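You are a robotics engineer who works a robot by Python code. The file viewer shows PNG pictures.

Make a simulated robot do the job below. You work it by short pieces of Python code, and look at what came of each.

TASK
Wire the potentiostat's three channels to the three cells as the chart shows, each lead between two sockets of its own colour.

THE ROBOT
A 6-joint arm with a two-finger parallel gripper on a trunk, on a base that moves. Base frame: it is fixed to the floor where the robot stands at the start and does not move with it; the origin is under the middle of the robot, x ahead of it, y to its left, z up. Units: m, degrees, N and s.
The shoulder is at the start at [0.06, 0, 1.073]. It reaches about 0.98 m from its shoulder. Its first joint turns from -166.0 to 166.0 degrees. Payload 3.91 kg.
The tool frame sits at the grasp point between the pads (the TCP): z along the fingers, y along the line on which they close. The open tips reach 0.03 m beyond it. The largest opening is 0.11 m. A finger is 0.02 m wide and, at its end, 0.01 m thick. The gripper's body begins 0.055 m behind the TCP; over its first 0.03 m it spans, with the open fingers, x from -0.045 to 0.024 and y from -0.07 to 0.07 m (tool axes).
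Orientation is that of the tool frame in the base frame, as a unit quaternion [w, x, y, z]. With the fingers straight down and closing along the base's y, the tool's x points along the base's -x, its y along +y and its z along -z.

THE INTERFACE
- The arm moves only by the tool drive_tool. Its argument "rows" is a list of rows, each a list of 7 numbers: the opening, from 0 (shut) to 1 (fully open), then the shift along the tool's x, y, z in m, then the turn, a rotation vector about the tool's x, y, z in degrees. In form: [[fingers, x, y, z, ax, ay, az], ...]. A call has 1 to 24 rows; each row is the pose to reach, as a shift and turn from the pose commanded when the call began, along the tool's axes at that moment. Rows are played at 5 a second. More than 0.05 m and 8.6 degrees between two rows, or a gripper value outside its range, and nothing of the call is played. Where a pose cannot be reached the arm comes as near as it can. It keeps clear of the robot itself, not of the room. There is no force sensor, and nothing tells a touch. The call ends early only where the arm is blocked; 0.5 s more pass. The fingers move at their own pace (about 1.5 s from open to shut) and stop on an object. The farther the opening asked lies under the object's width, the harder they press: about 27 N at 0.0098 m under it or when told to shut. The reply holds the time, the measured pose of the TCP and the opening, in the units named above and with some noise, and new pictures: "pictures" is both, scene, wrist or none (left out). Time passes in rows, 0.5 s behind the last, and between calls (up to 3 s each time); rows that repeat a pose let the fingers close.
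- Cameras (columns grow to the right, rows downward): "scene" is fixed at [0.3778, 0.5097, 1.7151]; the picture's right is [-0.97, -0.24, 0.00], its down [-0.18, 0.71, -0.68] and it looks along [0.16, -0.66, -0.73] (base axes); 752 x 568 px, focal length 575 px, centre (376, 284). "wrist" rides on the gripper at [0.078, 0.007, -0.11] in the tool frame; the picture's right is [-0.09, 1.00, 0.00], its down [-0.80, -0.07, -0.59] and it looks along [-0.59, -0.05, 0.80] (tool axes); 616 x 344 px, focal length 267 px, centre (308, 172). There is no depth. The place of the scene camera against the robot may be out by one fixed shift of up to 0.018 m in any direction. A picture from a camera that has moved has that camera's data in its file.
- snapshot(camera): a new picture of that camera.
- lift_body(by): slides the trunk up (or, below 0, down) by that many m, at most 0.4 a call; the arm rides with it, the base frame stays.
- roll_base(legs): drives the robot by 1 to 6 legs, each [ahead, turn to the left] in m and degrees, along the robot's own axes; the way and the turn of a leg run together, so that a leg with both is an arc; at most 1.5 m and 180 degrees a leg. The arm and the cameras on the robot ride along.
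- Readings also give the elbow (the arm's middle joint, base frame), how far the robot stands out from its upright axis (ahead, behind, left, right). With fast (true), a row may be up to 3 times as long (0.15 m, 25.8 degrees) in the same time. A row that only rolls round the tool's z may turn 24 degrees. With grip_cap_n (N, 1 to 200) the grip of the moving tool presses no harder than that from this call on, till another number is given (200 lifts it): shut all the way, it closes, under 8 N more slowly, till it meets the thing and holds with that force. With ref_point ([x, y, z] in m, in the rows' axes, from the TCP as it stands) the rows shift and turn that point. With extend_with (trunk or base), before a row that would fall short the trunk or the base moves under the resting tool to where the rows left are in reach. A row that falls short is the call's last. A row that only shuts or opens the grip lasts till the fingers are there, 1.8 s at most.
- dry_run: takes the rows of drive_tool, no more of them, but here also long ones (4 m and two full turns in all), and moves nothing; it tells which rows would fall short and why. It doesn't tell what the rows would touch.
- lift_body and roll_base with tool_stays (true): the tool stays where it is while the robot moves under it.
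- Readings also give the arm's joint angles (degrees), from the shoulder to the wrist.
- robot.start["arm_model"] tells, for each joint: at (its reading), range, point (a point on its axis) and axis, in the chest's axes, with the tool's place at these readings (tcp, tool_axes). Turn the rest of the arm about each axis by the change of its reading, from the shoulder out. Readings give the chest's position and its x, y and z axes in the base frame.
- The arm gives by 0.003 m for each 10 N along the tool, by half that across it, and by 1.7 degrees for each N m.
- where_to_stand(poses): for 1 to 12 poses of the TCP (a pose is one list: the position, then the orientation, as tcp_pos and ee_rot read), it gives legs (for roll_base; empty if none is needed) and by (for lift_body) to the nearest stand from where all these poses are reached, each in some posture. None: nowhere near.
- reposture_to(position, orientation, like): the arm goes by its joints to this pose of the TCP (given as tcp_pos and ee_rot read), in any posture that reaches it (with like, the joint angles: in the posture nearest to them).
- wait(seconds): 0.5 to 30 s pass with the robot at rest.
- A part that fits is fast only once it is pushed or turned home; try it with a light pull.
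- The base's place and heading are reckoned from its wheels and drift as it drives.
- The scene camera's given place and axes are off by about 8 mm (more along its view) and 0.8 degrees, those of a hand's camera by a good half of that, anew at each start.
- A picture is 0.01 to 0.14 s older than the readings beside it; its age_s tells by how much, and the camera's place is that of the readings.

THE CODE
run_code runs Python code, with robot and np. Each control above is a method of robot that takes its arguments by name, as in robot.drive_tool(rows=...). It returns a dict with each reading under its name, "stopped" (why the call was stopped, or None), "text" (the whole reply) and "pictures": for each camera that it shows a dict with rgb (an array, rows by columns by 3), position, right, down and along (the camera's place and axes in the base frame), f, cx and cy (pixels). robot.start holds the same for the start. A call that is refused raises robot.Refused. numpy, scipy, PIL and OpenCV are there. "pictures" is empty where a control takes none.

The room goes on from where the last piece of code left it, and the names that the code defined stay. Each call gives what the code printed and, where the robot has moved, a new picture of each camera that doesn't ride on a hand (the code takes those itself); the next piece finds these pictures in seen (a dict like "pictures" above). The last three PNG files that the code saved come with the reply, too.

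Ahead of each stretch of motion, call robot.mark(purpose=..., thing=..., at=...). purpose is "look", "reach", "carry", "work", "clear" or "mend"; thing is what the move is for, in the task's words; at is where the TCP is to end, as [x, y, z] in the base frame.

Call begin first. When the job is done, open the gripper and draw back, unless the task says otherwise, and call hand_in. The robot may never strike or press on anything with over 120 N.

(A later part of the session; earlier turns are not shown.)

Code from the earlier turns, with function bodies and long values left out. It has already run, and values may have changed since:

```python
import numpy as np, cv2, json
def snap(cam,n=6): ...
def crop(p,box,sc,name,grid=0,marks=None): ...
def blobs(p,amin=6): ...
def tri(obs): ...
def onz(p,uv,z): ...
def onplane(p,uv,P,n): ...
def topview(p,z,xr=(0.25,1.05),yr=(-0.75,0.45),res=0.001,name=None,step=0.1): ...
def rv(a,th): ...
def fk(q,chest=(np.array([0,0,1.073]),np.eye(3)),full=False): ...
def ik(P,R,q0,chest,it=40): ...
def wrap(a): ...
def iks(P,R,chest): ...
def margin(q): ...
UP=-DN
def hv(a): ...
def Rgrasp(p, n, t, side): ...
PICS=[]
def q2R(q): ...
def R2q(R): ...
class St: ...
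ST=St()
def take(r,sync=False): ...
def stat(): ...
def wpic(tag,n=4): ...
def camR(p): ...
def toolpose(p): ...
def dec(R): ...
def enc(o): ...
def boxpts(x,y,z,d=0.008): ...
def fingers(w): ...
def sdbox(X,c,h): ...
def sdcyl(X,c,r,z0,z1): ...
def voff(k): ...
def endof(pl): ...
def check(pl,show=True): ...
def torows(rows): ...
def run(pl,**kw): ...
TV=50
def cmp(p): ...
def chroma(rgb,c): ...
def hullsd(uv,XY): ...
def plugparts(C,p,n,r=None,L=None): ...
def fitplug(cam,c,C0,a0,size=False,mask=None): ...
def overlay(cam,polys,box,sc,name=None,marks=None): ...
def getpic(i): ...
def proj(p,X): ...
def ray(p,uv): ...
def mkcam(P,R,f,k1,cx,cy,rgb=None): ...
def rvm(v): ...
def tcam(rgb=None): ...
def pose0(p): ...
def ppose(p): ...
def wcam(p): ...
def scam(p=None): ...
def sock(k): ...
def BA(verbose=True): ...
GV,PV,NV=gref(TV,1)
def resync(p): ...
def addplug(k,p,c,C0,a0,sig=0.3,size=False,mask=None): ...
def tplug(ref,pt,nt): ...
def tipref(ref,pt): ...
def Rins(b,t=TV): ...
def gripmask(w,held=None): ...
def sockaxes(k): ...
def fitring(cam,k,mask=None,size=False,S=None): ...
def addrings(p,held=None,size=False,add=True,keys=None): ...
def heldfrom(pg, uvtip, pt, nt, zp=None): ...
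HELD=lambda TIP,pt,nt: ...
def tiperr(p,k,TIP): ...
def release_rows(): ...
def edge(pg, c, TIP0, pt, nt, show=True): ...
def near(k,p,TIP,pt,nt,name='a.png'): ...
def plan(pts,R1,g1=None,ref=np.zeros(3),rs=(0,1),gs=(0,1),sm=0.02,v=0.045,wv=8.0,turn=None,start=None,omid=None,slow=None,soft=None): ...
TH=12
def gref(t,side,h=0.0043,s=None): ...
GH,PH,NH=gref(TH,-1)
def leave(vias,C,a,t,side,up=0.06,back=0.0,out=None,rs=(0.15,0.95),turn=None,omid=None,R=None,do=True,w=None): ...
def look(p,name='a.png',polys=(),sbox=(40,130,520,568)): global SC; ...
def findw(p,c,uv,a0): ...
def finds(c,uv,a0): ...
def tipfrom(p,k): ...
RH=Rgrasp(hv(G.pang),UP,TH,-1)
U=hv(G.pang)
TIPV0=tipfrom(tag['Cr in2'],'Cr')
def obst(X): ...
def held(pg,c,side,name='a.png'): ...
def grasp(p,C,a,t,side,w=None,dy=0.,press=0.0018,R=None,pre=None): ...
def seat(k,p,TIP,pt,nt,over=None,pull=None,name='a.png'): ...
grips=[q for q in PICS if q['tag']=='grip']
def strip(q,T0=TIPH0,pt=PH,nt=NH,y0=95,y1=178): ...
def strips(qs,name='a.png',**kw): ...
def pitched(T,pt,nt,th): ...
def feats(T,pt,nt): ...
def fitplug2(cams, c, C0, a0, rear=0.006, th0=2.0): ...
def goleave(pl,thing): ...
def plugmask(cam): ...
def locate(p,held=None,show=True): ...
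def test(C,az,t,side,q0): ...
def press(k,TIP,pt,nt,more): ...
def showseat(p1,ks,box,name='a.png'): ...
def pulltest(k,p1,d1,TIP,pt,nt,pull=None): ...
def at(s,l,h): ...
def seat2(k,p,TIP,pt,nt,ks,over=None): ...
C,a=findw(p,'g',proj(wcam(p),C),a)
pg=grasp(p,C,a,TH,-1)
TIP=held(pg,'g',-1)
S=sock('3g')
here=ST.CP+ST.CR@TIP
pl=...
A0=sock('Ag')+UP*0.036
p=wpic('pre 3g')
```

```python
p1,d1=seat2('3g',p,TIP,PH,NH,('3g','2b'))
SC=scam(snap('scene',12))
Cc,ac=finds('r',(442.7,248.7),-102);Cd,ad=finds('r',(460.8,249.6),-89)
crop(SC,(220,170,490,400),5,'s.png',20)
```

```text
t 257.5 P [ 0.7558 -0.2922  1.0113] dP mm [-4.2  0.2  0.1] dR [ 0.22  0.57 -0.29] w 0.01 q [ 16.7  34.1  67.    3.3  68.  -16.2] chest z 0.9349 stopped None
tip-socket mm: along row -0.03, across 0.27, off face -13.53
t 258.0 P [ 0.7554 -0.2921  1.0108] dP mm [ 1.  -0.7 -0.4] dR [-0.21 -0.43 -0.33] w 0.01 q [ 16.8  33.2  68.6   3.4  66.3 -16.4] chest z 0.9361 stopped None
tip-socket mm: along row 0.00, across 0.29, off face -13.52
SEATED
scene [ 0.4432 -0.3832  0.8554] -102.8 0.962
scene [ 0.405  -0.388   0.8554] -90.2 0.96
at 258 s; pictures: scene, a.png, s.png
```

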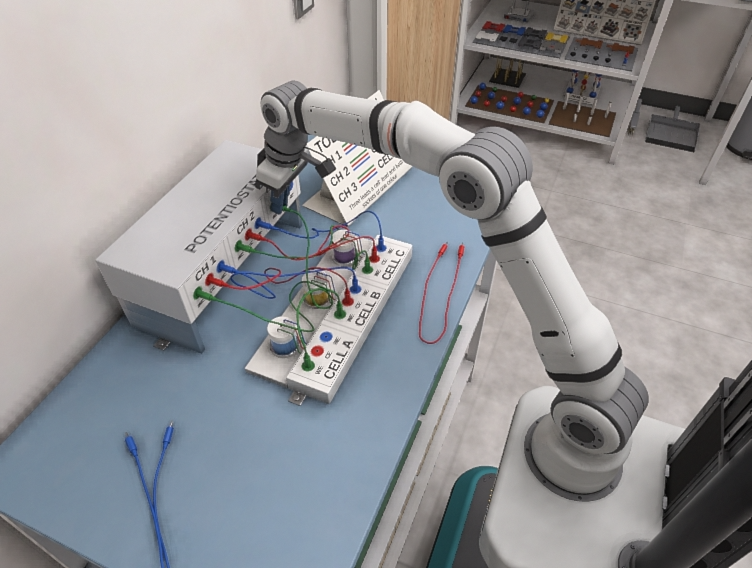

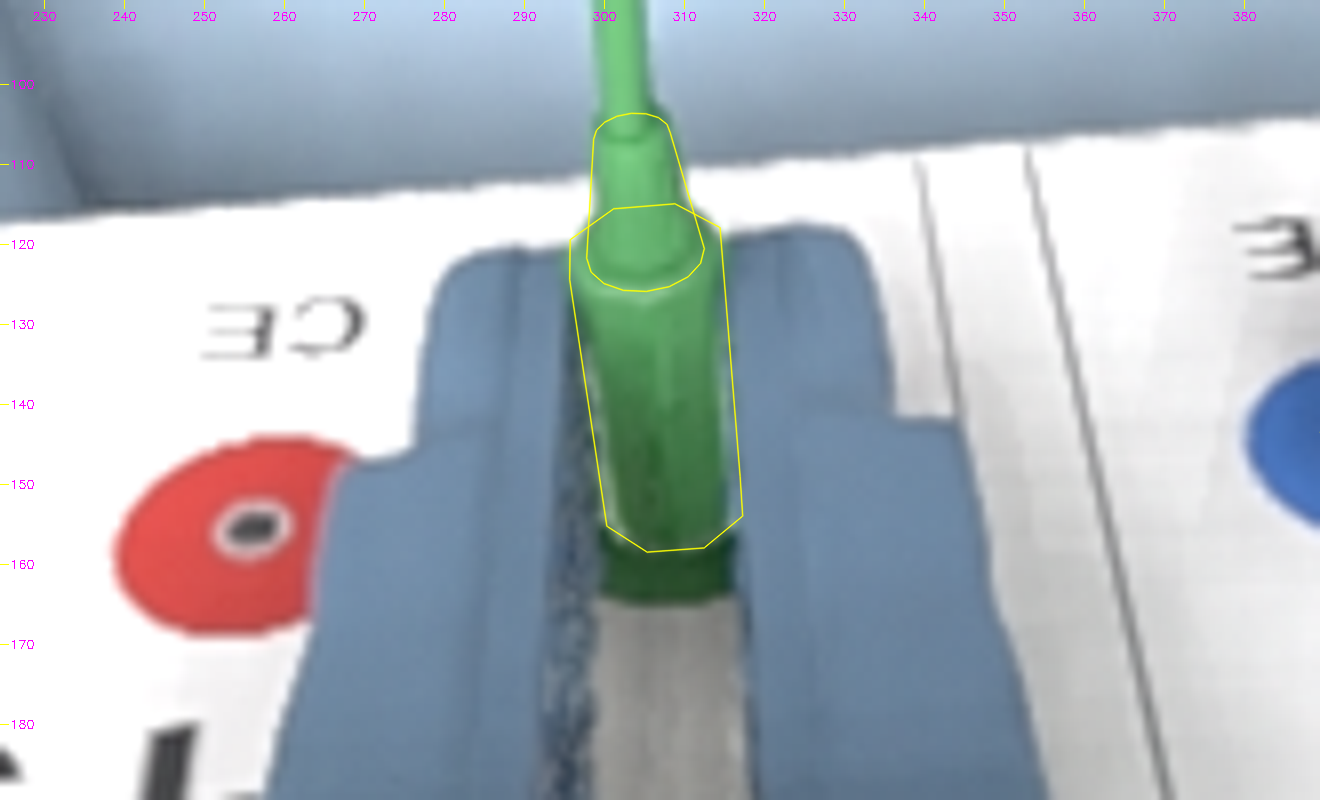

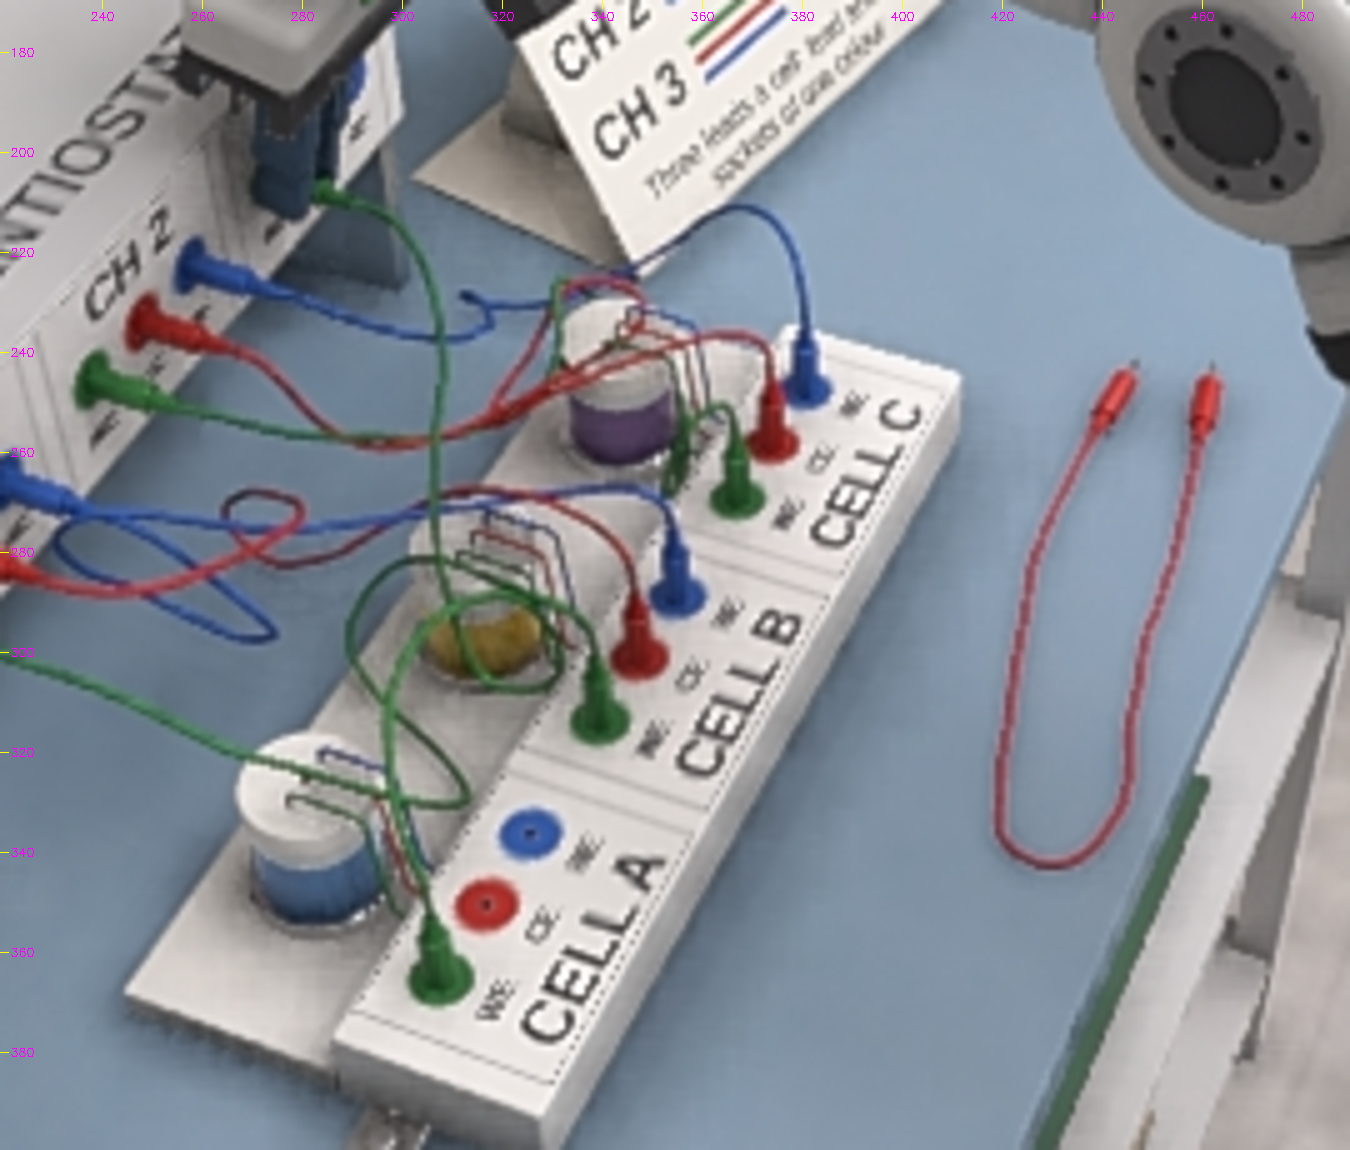

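```python
C,a=Cd,ad
pl=leave([np.array([0.56,-0.35,1.03]),np.array([0.44,-0.385,0.95])],C,a,TV,1,up=0.04,back=0.0,out=UP*0.05-U*0.02,w=0.024,rs=(0.15,0.97))
print(np.round(pl['Q']).astype(int))
R=Rgrasp(hv(a),UP,TV,1);ref=gref(TV,1)[0];P=C-R@ref;q,e=ik(P,R,pl['Q'][-1],ST.chest);print(q)
S=sock('Ar');here=P+R@TIPV0
for b in (-22,-25,12,15):
    pl2=plan([here+UP*0.05+hv(0)*0.015,np.array([0.52,-0.27,1.0]),np.array([0.585,-0.10,1.0]),S+UP*0.06,S+UP*0.005],Rins(b),ref=TIPV0,rs=(0.05,0.8),sm=0.02,slow=0.008,soft=0.015,start=(P,R,0.09,q));print(b,end=' ');check(pl2)
```

```text
rows 18 turn 0 margin 8 err 0.0000 min|j6| 37 dq [2, 5, 6, 14, 3, 8] qend [29, 6, 139, -91, 37, -49] close: {'f:pot': 12, 'f:plugs': 10}
[[ 17  32  68   4  68 -17]
 [ 18  29  69   4  71 -18]
 [ 19  24  75   2  68 -24]
 [ 20  21  81  -2  66 -30]
 [ 21  17  86  -5  63 -36]
 [ 22  15  90  -9  61 -42]
 [ 22  12  94 -12  58 -48]
 [ 23  10  98 -16  56 -53]
 [ 23   8 101 -20  54 -58]
 [ 24   6 105 -25  51 -61]
 [ 24   5 110 -30  48 -64]
 [ 24   4 114 -36  46 -66]
 [ 25   3 118 -43  43 -67]
 [ 25   2 123 -51  41 -67]
 [ 26   2 127 -60  39 -66]
 [ 27   2 132 -71  38 -62]
 [ 28   4 137 -85  38 -54]
 [ 29   6 139 -91  37 -49]]
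[  28.9565   11.4604  141.1852 -101.272    38.1744  -36.0211]
-22 rows 23 turn 0 margin 7 err 0.0000 min|j6| 18 dq [5, 4, 2, 13, 4, 16] qend [-13, 0, 136, -69, 18, 89] close: {'f:table': 19, 'f:panel': 21, 'f:plugs': 13}
-25 rows 23 turn 0 margin 7 err 0.0000 min|j6| 21 dq [5, 4, 2, 12, 3, 15] qend [-15, 1, 136, -69, 21, 92] close: {'f:table': 19, 'f:panel': 21, 'f:plugs': 12}
12 rows 20 turn 0 margin 7 err 0.0000 min|j6| 16 dq [5, 4, 3, 14, 7, 11] qend [3, 0, 137, 69, 16, -87] close: {'f:table': 19, 'f:panel': 21, 'f:plugs': 13}
15 rows 20 turn 0 margin 7 err 0.0000 min|j6| 19 dq [5, 4, 3, 14, 7, 9] qend [4, 0, 136, 69, 19, -91] close: {'f:table': 19, 'f:panel': 21, 'f:plugs': 13}
at 258 s; pictures: none, as the robot has not moved
```

```python
p=goleave(pl,'last red lead plug')
C,a=findw(p,'r',proj(wcam(p),C),a)
look(p,'a.png',plugparts(C,hv(a),UP)[:1])
```

```text
t 259.7 P [ 0.6952 -0.3008  1.0593] dP mm [ 0.7 -0.5 -1.1] dR [0.01 0.06 0.13] w 0.0261 q [ 19.5  24.3  75.2   1.6  68.5 -23.7] chest z 0.936 stopped None
t 263.3 P [ 0.4041 -0.367   0.9169] dP mm [-1.   1.1 -0.8] dR [-0.2 -0.1 -0. ] w 0.0249 q [ 29.    5.5 139.4 -91.5  37.3 -48.4] chest z 0.936 stopped None
wrist [ 0.4048 -0.3887  0.8554] -90.2 0.965
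at 263 s; pictures: scene, a.png, s.png
```

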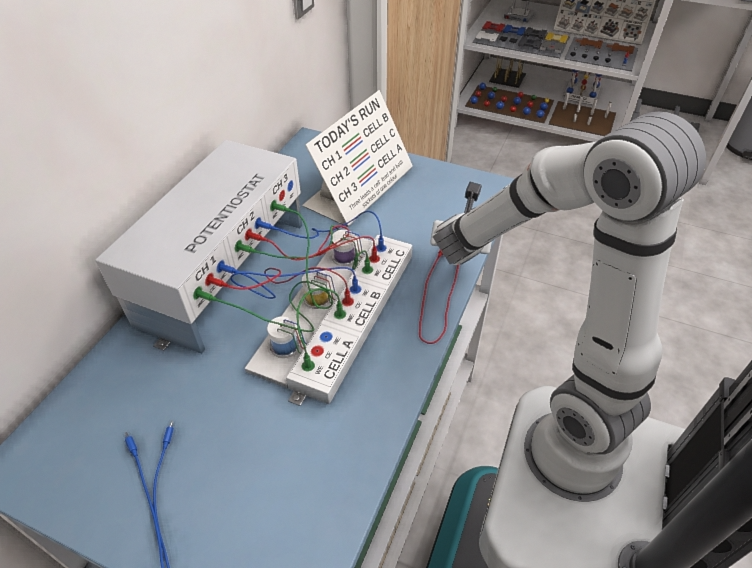

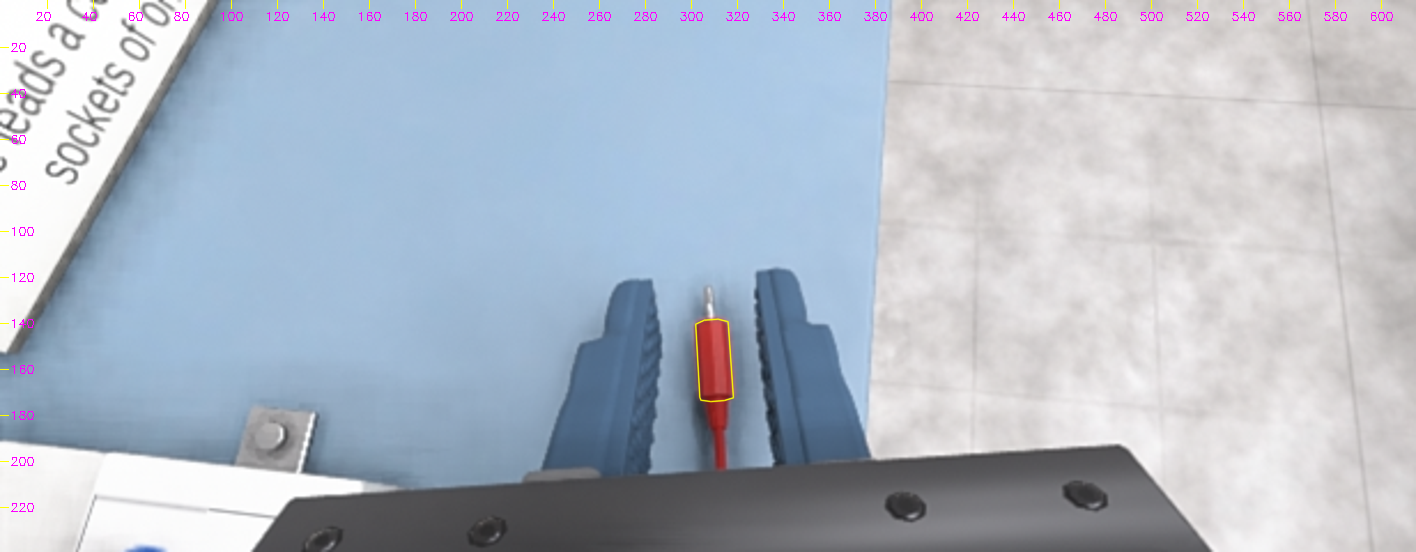

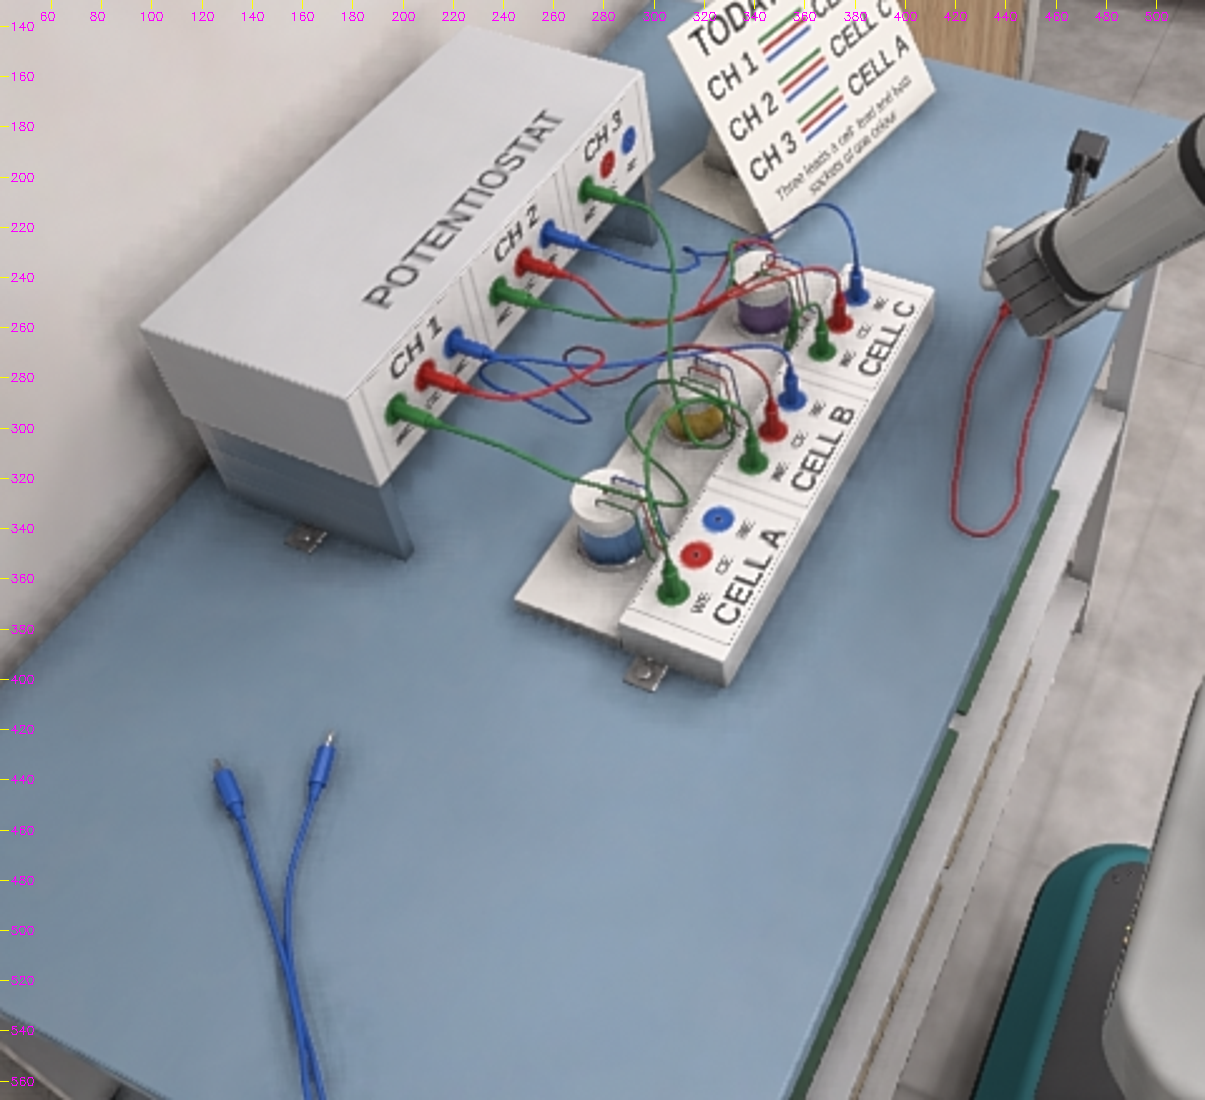

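```python
pg=grasp(p,C,a,TV,1,w=0.022)
TIP=held(pg,'r',1)
strips([PICS[4],grips[0],pg],'b.png',T0=TIPV0,pt=PV,nt=NV,y0=95,y1=185)
```

```text
rows 1 turn 0 margin 7 err 0.0000 min|j6| 38 dq [0, 3, 1, 5, 0, 7] qend [29, 9, 140, -97, 38, -42] close: {'f:table': 19}
rows 3 turn 0 margin 6 err 0.0000 min|j6| 38 dq [0, 2, 0, 2, 0, 3] qend [29, 12, 141, -102, 38, -36] close: {'f:table': -1}
t 265.1 P [ 0.4063 -0.3684  0.8763] dP mm [0.7 0.9 0.3] dR [ 0.06  0.08 -0.22] w 0.0099 q [  29.1   11.6  141.1 -101.2   38.2  -36.1] chest z 0.936 stopped None
corner height over table mm -0.6
axial shift mm 1.5 w 0.0099
at 265 s; pictures: scene, a.png, b.png
```

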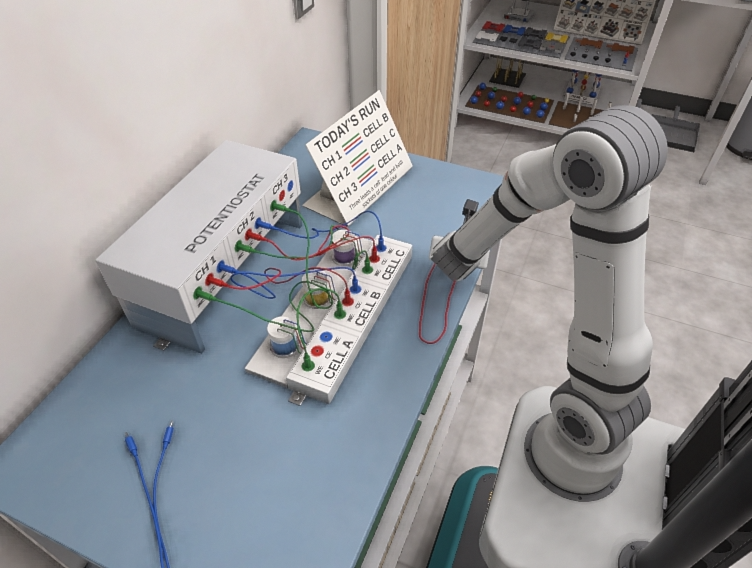

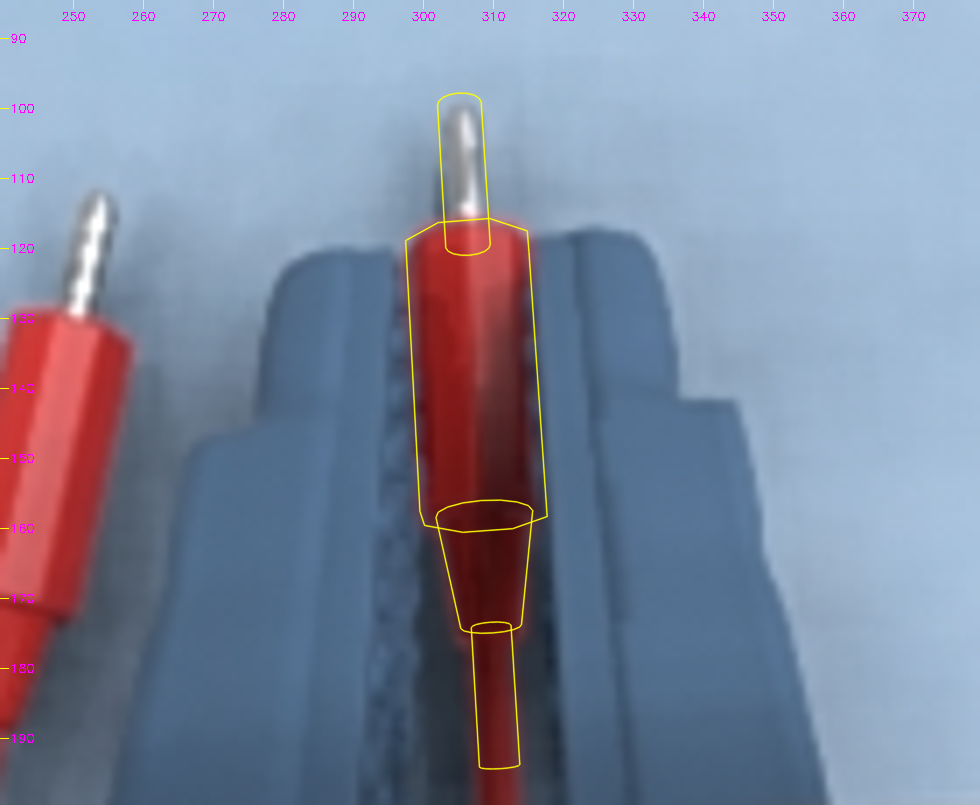

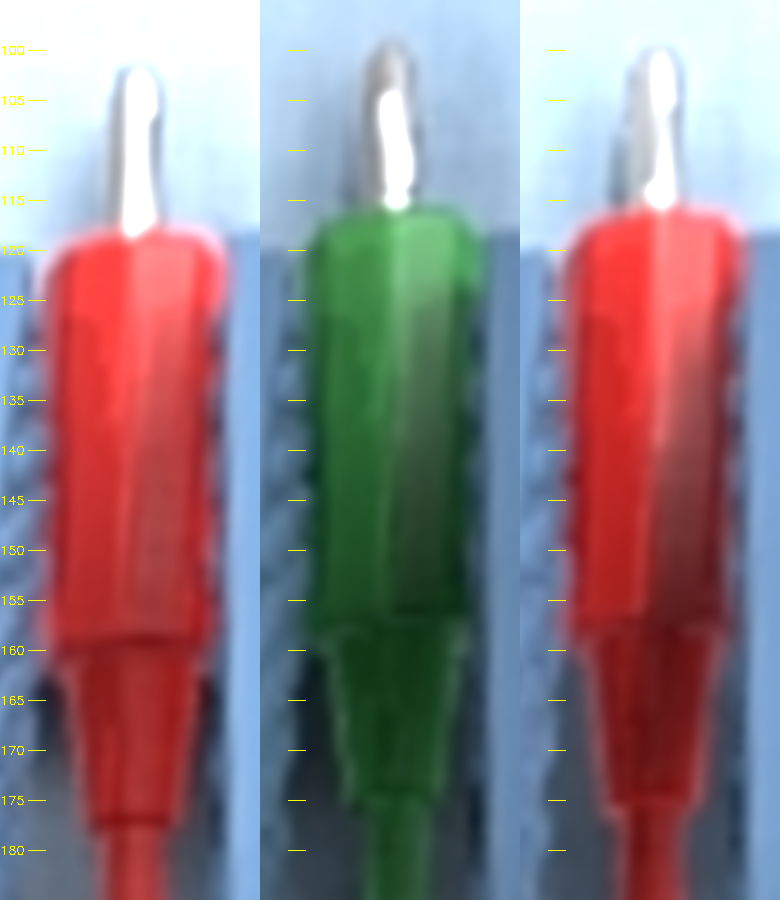

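```python
S=sock('Ar');here=ST.CP+ST.CR@TIP;print(S,here)
pl=plan([here+UP*0.05+hv(45)*0.02,np.array([0.475,-0.27,0.97]),np.array([0.53,-0.12,0.965]),np.array([0.59,-0.055,0.955]),S+UP*0.055,S+UP*0.005],Rins(-22),ref=TIP,rs=(0.08,0.88),sm=0.015,slow=0.008,soft=0.015);check(pl)
for r,q in zip(pl['rows'],pl['Q']): print(np.round(r[0]+r[1]@TIP,3),np.round(r[1]@PV,2),np.round(q).astype(int))
```

```text
[ 0.6158 -0.0473  0.8851] [ 0.4055 -0.4167  0.8539]
rows 22 turn 0 margin 7 err 0.0000 min|j6| 18 dq [3, 5, 2, 10, 4, 14] qend [-13, 0, 136, -69, 18, 88] close: {'f:table': 17, 'f:panel': 23, 'f:plugs': 18}
[ 0.411 -0.412  0.872] [-0. -1. -0.] [ 28   9 140 -96  38 -41]
[ 0.419 -0.401  0.899] [-0.01 -1.   -0.01] [ 26   5 139 -87  39 -49]
[ 0.431 -0.376  0.917] [-0.07 -1.   -0.05] [ 22   1 138 -79  39 -49]
[ 0.441 -0.352  0.929] [-0.12 -0.99 -0.1 ] [ 19  -2 138 -72  39 -47]
[ 0.45  -0.331  0.94 ] [-0.17 -0.97 -0.16] [ 17  -4 137 -65  39 -45]
[ 0.458 -0.311  0.95 ] [-0.21 -0.95 -0.23] [ 14  -7 136 -60  40 -42]
[ 0.466 -0.292  0.959] [-0.25 -0.92 -0.3 ] [ 12  -9 135 -55  40 -38]
[ 0.473 -0.274  0.966] [-0.28 -0.88 -0.38] [ 10 -10 135 -51  40 -34]
[ 0.481 -0.255  0.969] [-0.3  -0.84 -0.46] [  8 -11 135 -48  40 -28]
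[ 0.488 -0.235  0.969] [-0.31 -0.79 -0.54] [  6 -12 135 -45  39 -21]
[ 0.495 -0.216  0.968] [-0.31 -0.72 -0.62] [  4 -13 135 -43  39 -14]
[ 0.502 -0.196  0.968] [-0.3  -0.66 -0.69] [  2 -14 135 -41  38  -7]
[ 0.509 -0.177  0.967] [-0.28 -0.58 -0.76] [  0 -15 135 -40  37   1]
[ 0.517 -0.156  0.966] [-0.26 -0.5  -0.83] [ -2 -15 136 -39  36   9]
[ 0.525 -0.135  0.965] [-0.22 -0.41 -0.88] [ -4 -15 136 -38  34  17]
[ 0.536 -0.115  0.964] [-0.18 -0.32 -0.93] [ -7 -15 136 -38  33  26]
[ 0.552 -0.096  0.961] [-0.13 -0.22 -0.97] [ -9 -14 135 -38  30  36]
[ 0.571 -0.076  0.958] [-0.08 -0.12 -0.99] [-11 -12 135 -40  28  47]
[ 0.595 -0.055  0.951] [-0.02 -0.03 -1.  ] [-13  -9 134 -43  25  59]
[ 0.615 -0.048  0.922] [ 0.  0. -1.] [-13  -3 134 -54  21  73]
[ 0.616 -0.047  0.901] [ 0.  0. -1.] [-13  -1 135 -63  19  82]
[ 0.616 -0.047  0.89 ] [ 0.  0. -1.] [-13   0 136 -69  18  88]
at 265 s; pictures: none, as the robot has not moved
```

```python
robot.mark(purpose='carry',thing='last red lead plug to CELL A CE socket',at=pl['rows'][-1][0].tolist())
run(pl);p=wpic('pre Ar');near('Ar',p,TIP,PV,NV)
```

```text
t 270.0 P [ 0.5968 -0.0384  0.936 ] dP mm [ 1.5  0.7 -1.5] dR [ 0.2   0.17 -0.03] w 0.0099 q [-13.3   0.2 136.2 -68.1  17.8  88. ] chest z 0.936 stopped None
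pre Ar d [-0.7  0.2 -0.5  0.1  0.  -0.1] {'Ag': [0.0, -0.1], 'Ar': [0.1, -0.1], 'Ab': [-0.0, 0.0], 'Bg': [-0.1, -0.2], 'Br': [-0.0, -0.1], 'Bb': [-0.1, -0.0], 'Cg': [0.1, 0.0]}
tip-socket mm: along row 0.74, across 0.19, off face 2.90
at 270 s; pictures: scene, a.png
```

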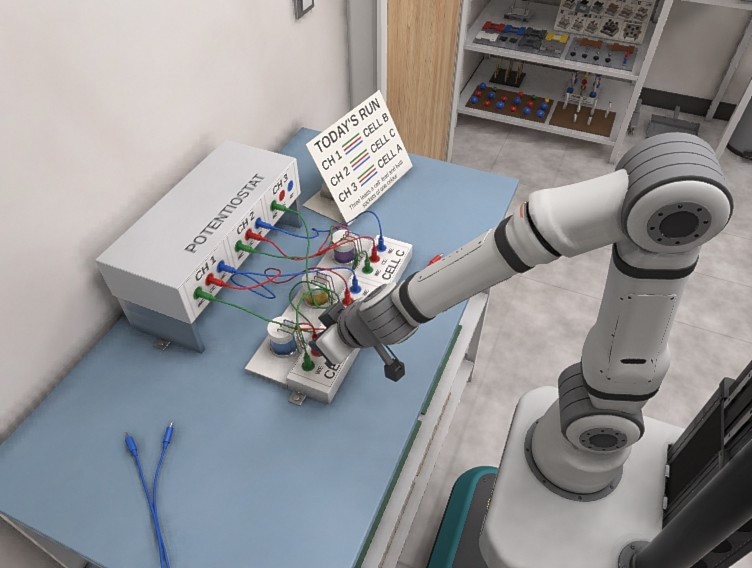

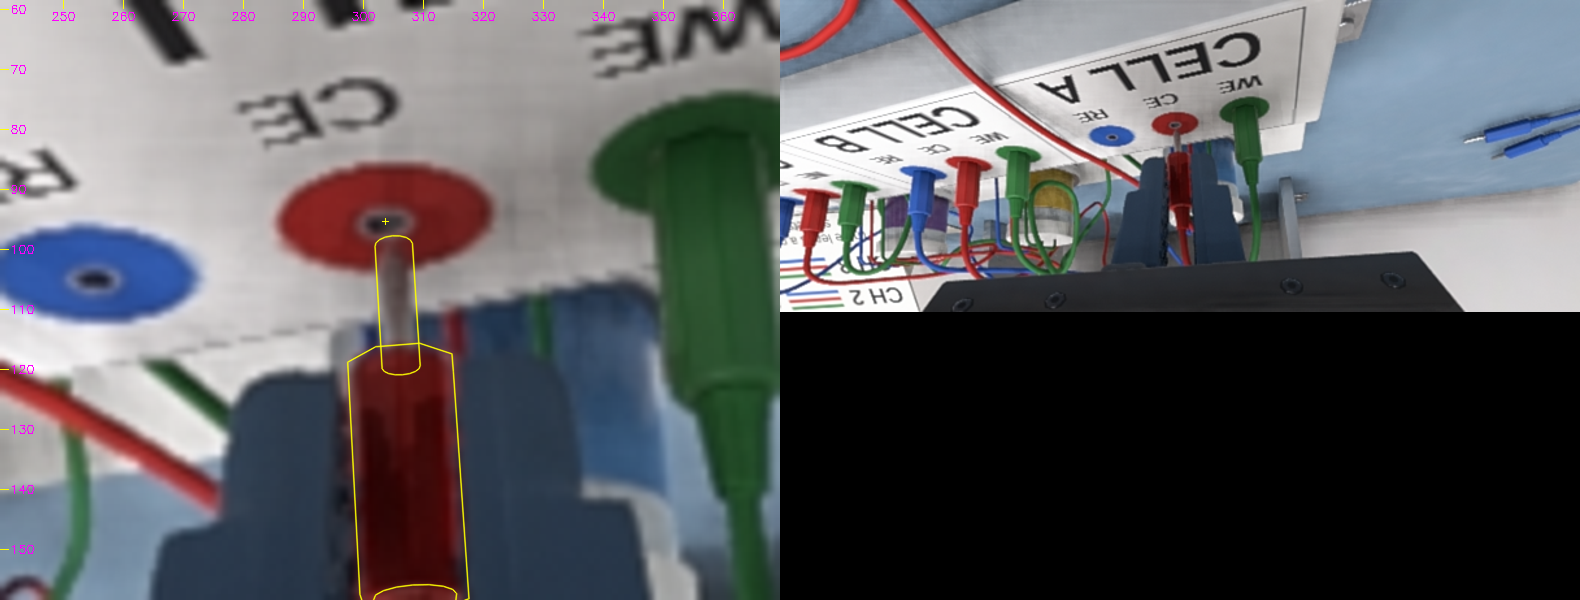

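```python
p1,d1=seat2('Ar',p,TIP,PV,NV,('Ar','Ag'))
SC=scam(snap('scene',10))
crop(SC,(260,220,480,400),6,'s.png',20)
```

```text
t 271.7 P [ 0.5956 -0.0388  0.9184] dP mm [0.2 0.4 5.3] dR [-0.13 -0.39 -0.11] w 0.0099 q [-13.3   2.3 137.7 -80.9  16.9 101.4] chest z 0.9361 stopped None
tip-socket mm: along row -0.05, across 0.28, off face -14.25
t 272.4 P [ 0.5961 -0.0388  0.9185] dP mm [ 0.7  0.4 -1.3] dR [ 0.25  0.42 -0.02] w 0.0099 q [-13.1   2.1 137.2 -76.2  16.8  96.4] chest z 0.9357 stopped None
tip-socket mm: along row -0.03, across 0.14, off face -14.13
SEATED
at 272 s; pictures: scene, a.png, s.png
```

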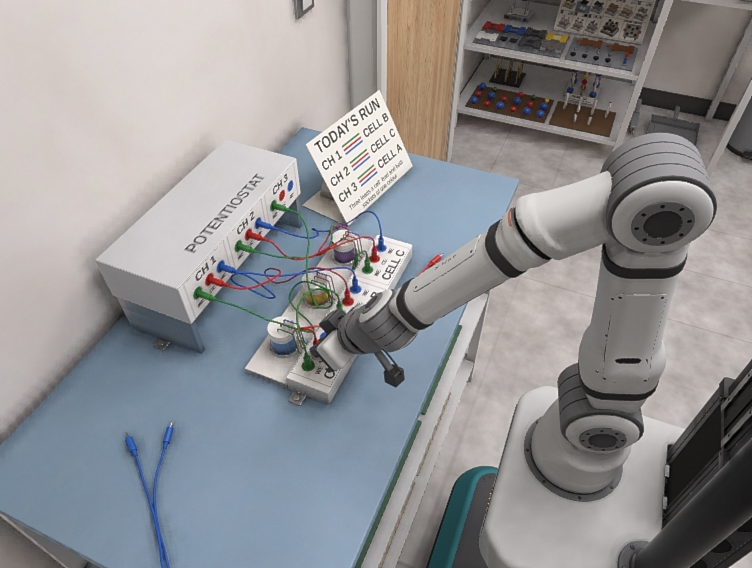

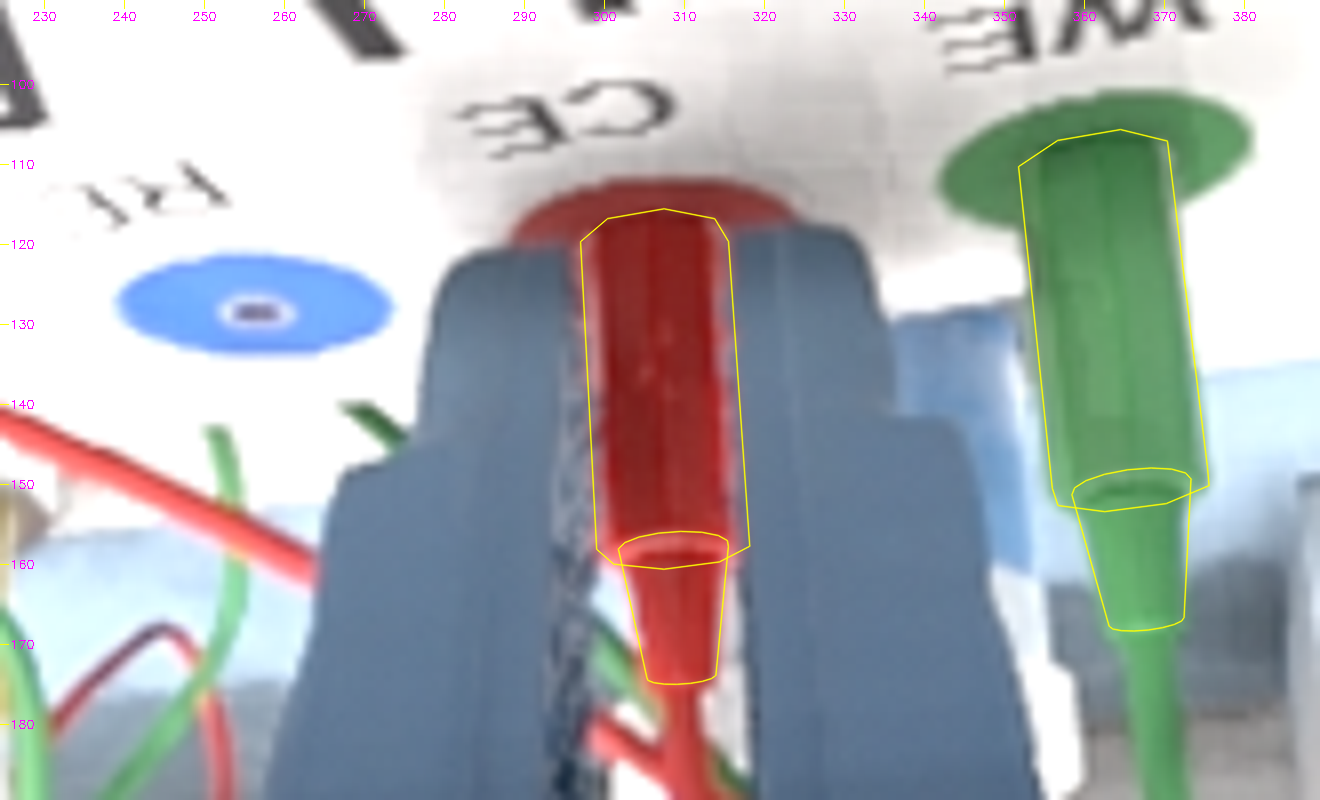

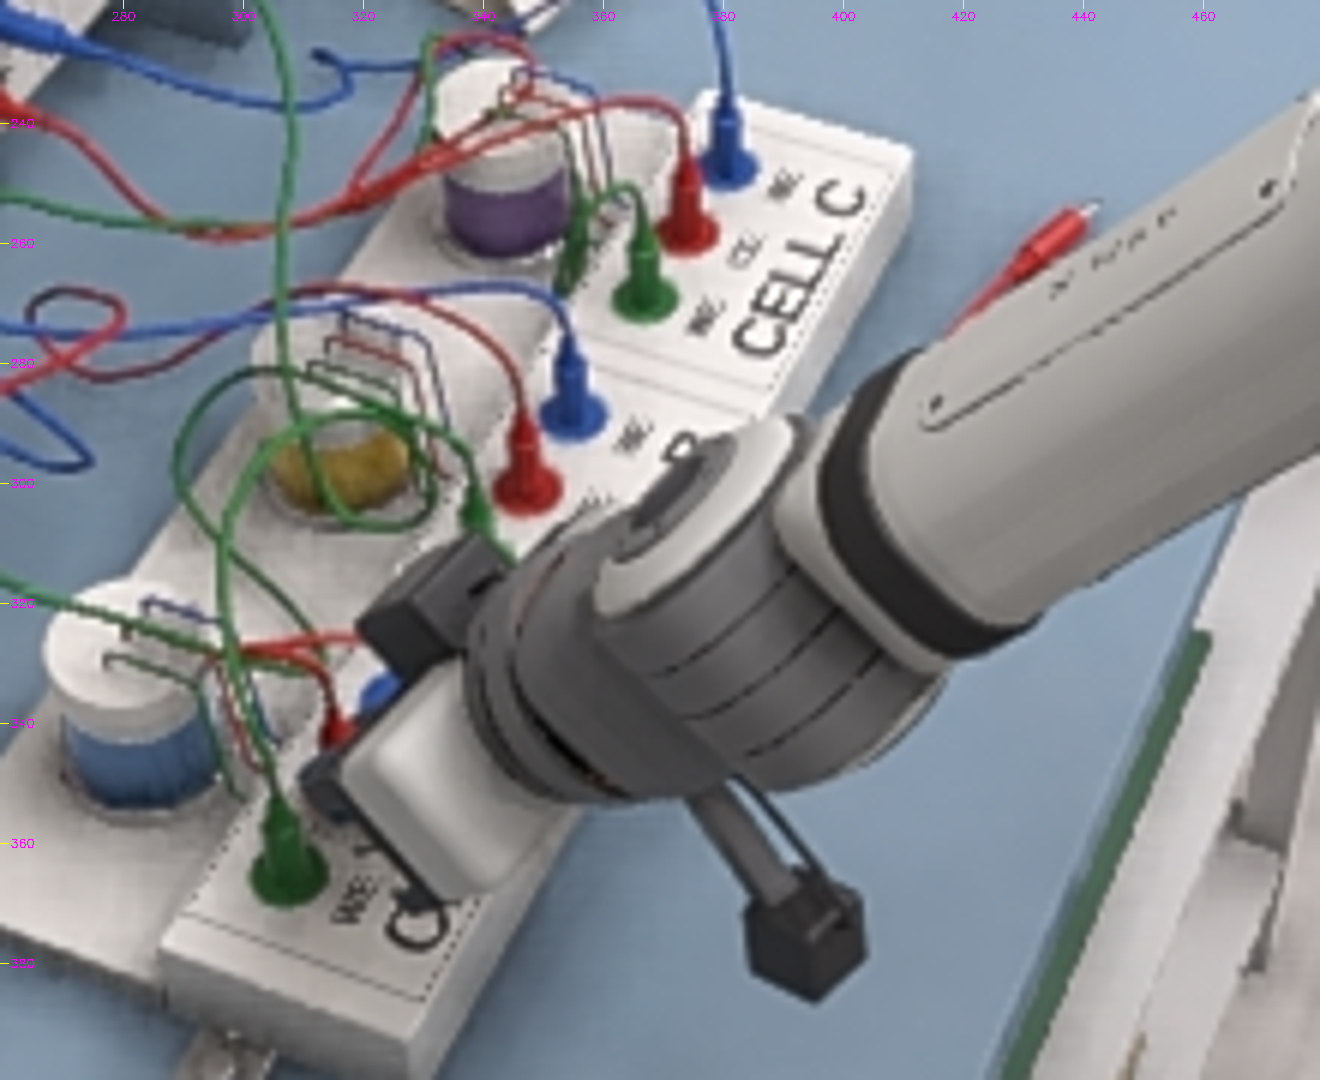

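```python
C,a=finds('r',(436,258),-117)
test(C,round(a),TH,-1,[40,10,130,0,50,60])
pl=leave([np.array([0.49,-0.2,1.0])],C,a,TH,-1,up=0.045,back=0.005,w=0.026,rs=(0.15,0.95))
print(np.round(pl['Q']).astype(int)[::2])
assert pl['m']>3
p=goleave(pl,'last red lead second plug')
C,a=findw(p,'r',proj(wcam(p),C),a)
look(p,'a.png',plugparts(C,hv(a),UP)[:1])
```

```text
scene [ 0.4539 -0.3469  0.8554] -118.4 0.938
[ 0.454 -0.347  0.855] -118 12 -1 [ 33  15 119 -17  44  88] m 28 e 0.0000 {'f:panel': 17}
rows 16 turn 0 margin 9 err 0.0000 min|j6| 18 dq [6, 5, 2, 16, 4, 13] qend [32, 11, 116, -15, 51, 87] close: {'f:panel': 21, 'f:plugs': 5}
[[-14  -1 138 -70  18  90]
 [-14 -12 137 -41  25  65]
 [ -3 -14 135 -20  31  51]
 [  6 -14 131 -11  39  50]
 [ 14 -11 126  -8  47  55]
 [ 20  -7 123  -9  51  64]
 [ 24   0 120 -11  53  76]
 [ 30   9 116 -15  53  88]]
t 274.1 P [ 0.5475 -0.0394  0.9875] dP mm [0.5 1.4 0.9] dR [-0.01 -0.3   0.23] w 0.026 q [-13.5 -11.5 137.3 -41.6  25.3  65.5] chest z 0.936 stopped None
t 277.1 P [ 0.4571 -0.3352  0.9286] dP mm [-2.5  1.2  1.2] dR [0.22 0.43 0.06] w 0.026 q [ 32.2  11.  115.9 -15.   51.6  86.5] chest z 0.936 stopped None
wrist [ 0.4535 -0.3488  0.8554] -119.8 0.971
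at 277 s; pictures: scene, a.png, s.png
```

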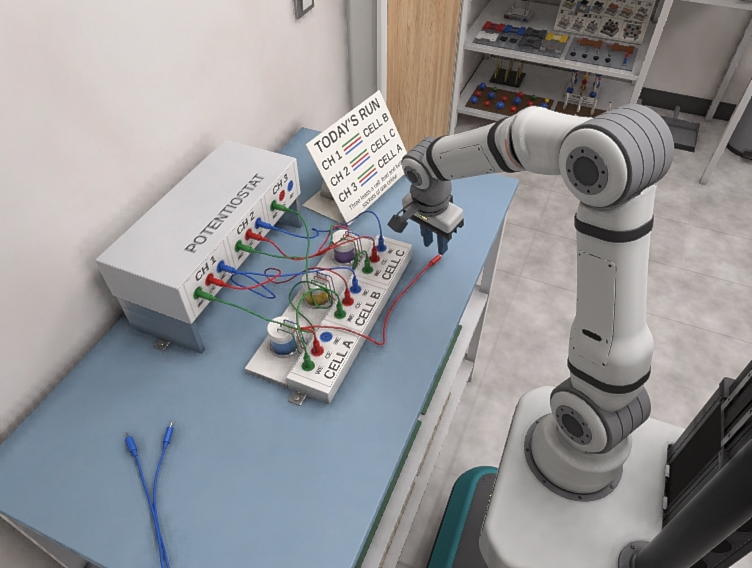

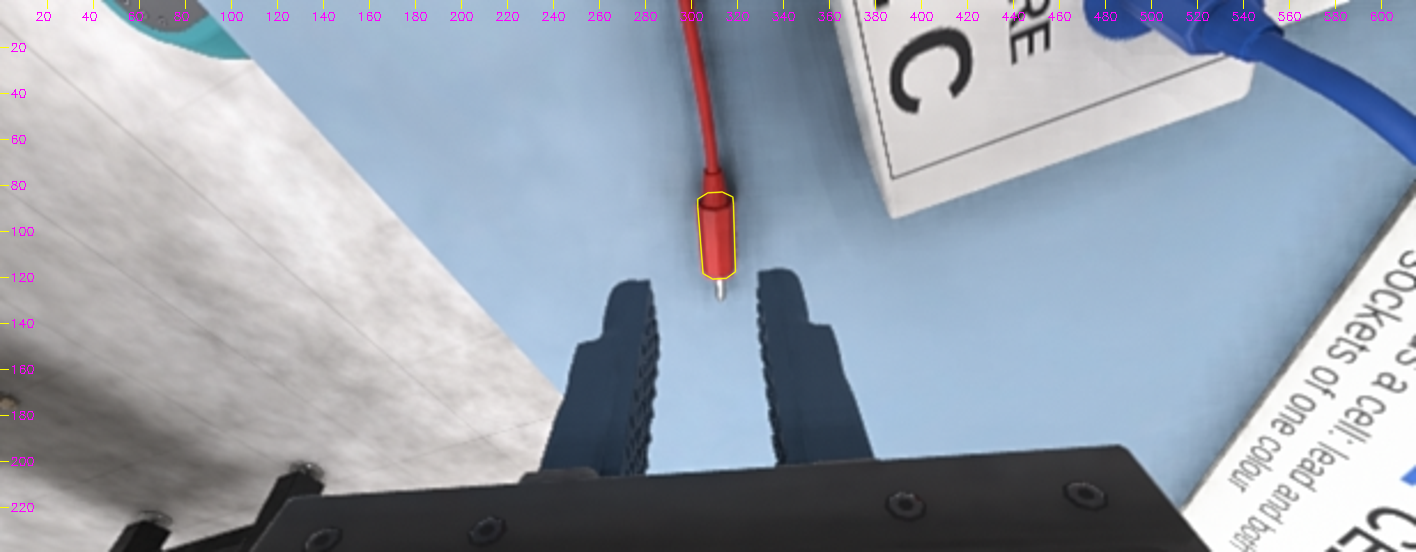

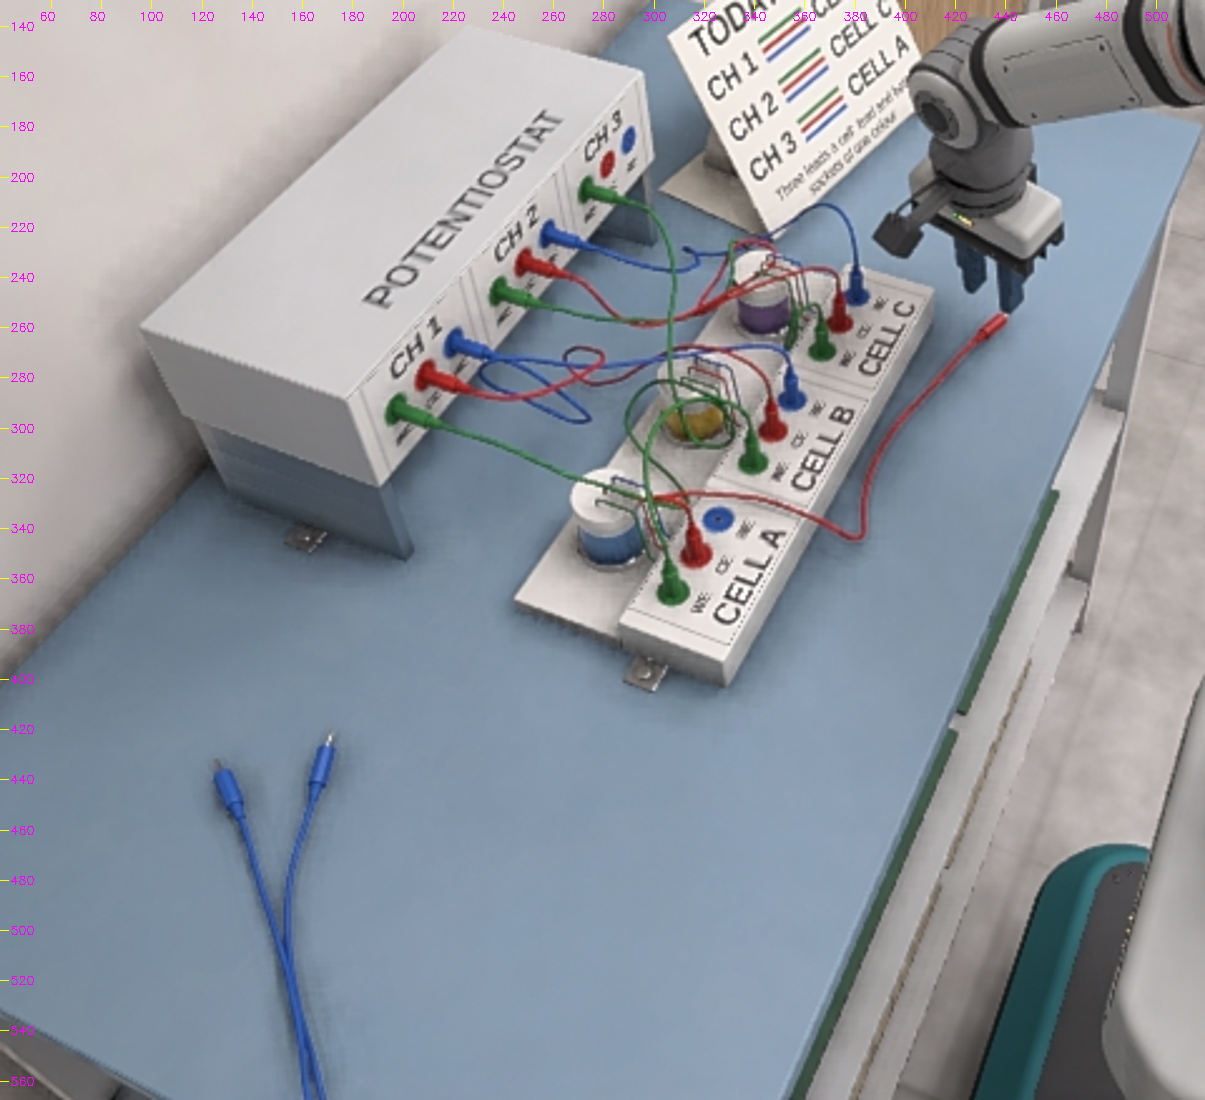

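```python
pg=grasp(p,C,a,TH,-1)
TIP=held(pg,'r',-1)
strips([grips[1],grips[2],pg],'b.png')
```

```text
rows 1 turn 0 margin 30 err 0.0000 min|j6| 48 dq [1, 3, 1, 1, 4, 2] qend [33, 14, 117, -16, 48, 89] close: {'f:table': 19, 'f:panel': 16}
rows 3 turn 0 margin 29 err 0.0000 min|j6| 45 dq [0, 1, 1, 0, 1, 1] qend [33, 16, 118, -17, 45, 90] close: {'f:table': -1, 'f:panel': 12}
t 279.0 P [ 0.4589 -0.3434  0.8824] dP mm [-0.3  0.7  2. ] dR [-0.02  0.33 -0.12] w 0.01 q [ 32.8  15.8 117.7 -16.8  45.5  89.8] chest z 0.936 stopped None
corner height over table mm 0.6
axial shift mm 0.2 w 0.01
at 279 s; pictures: scene, a.png, b.png
```

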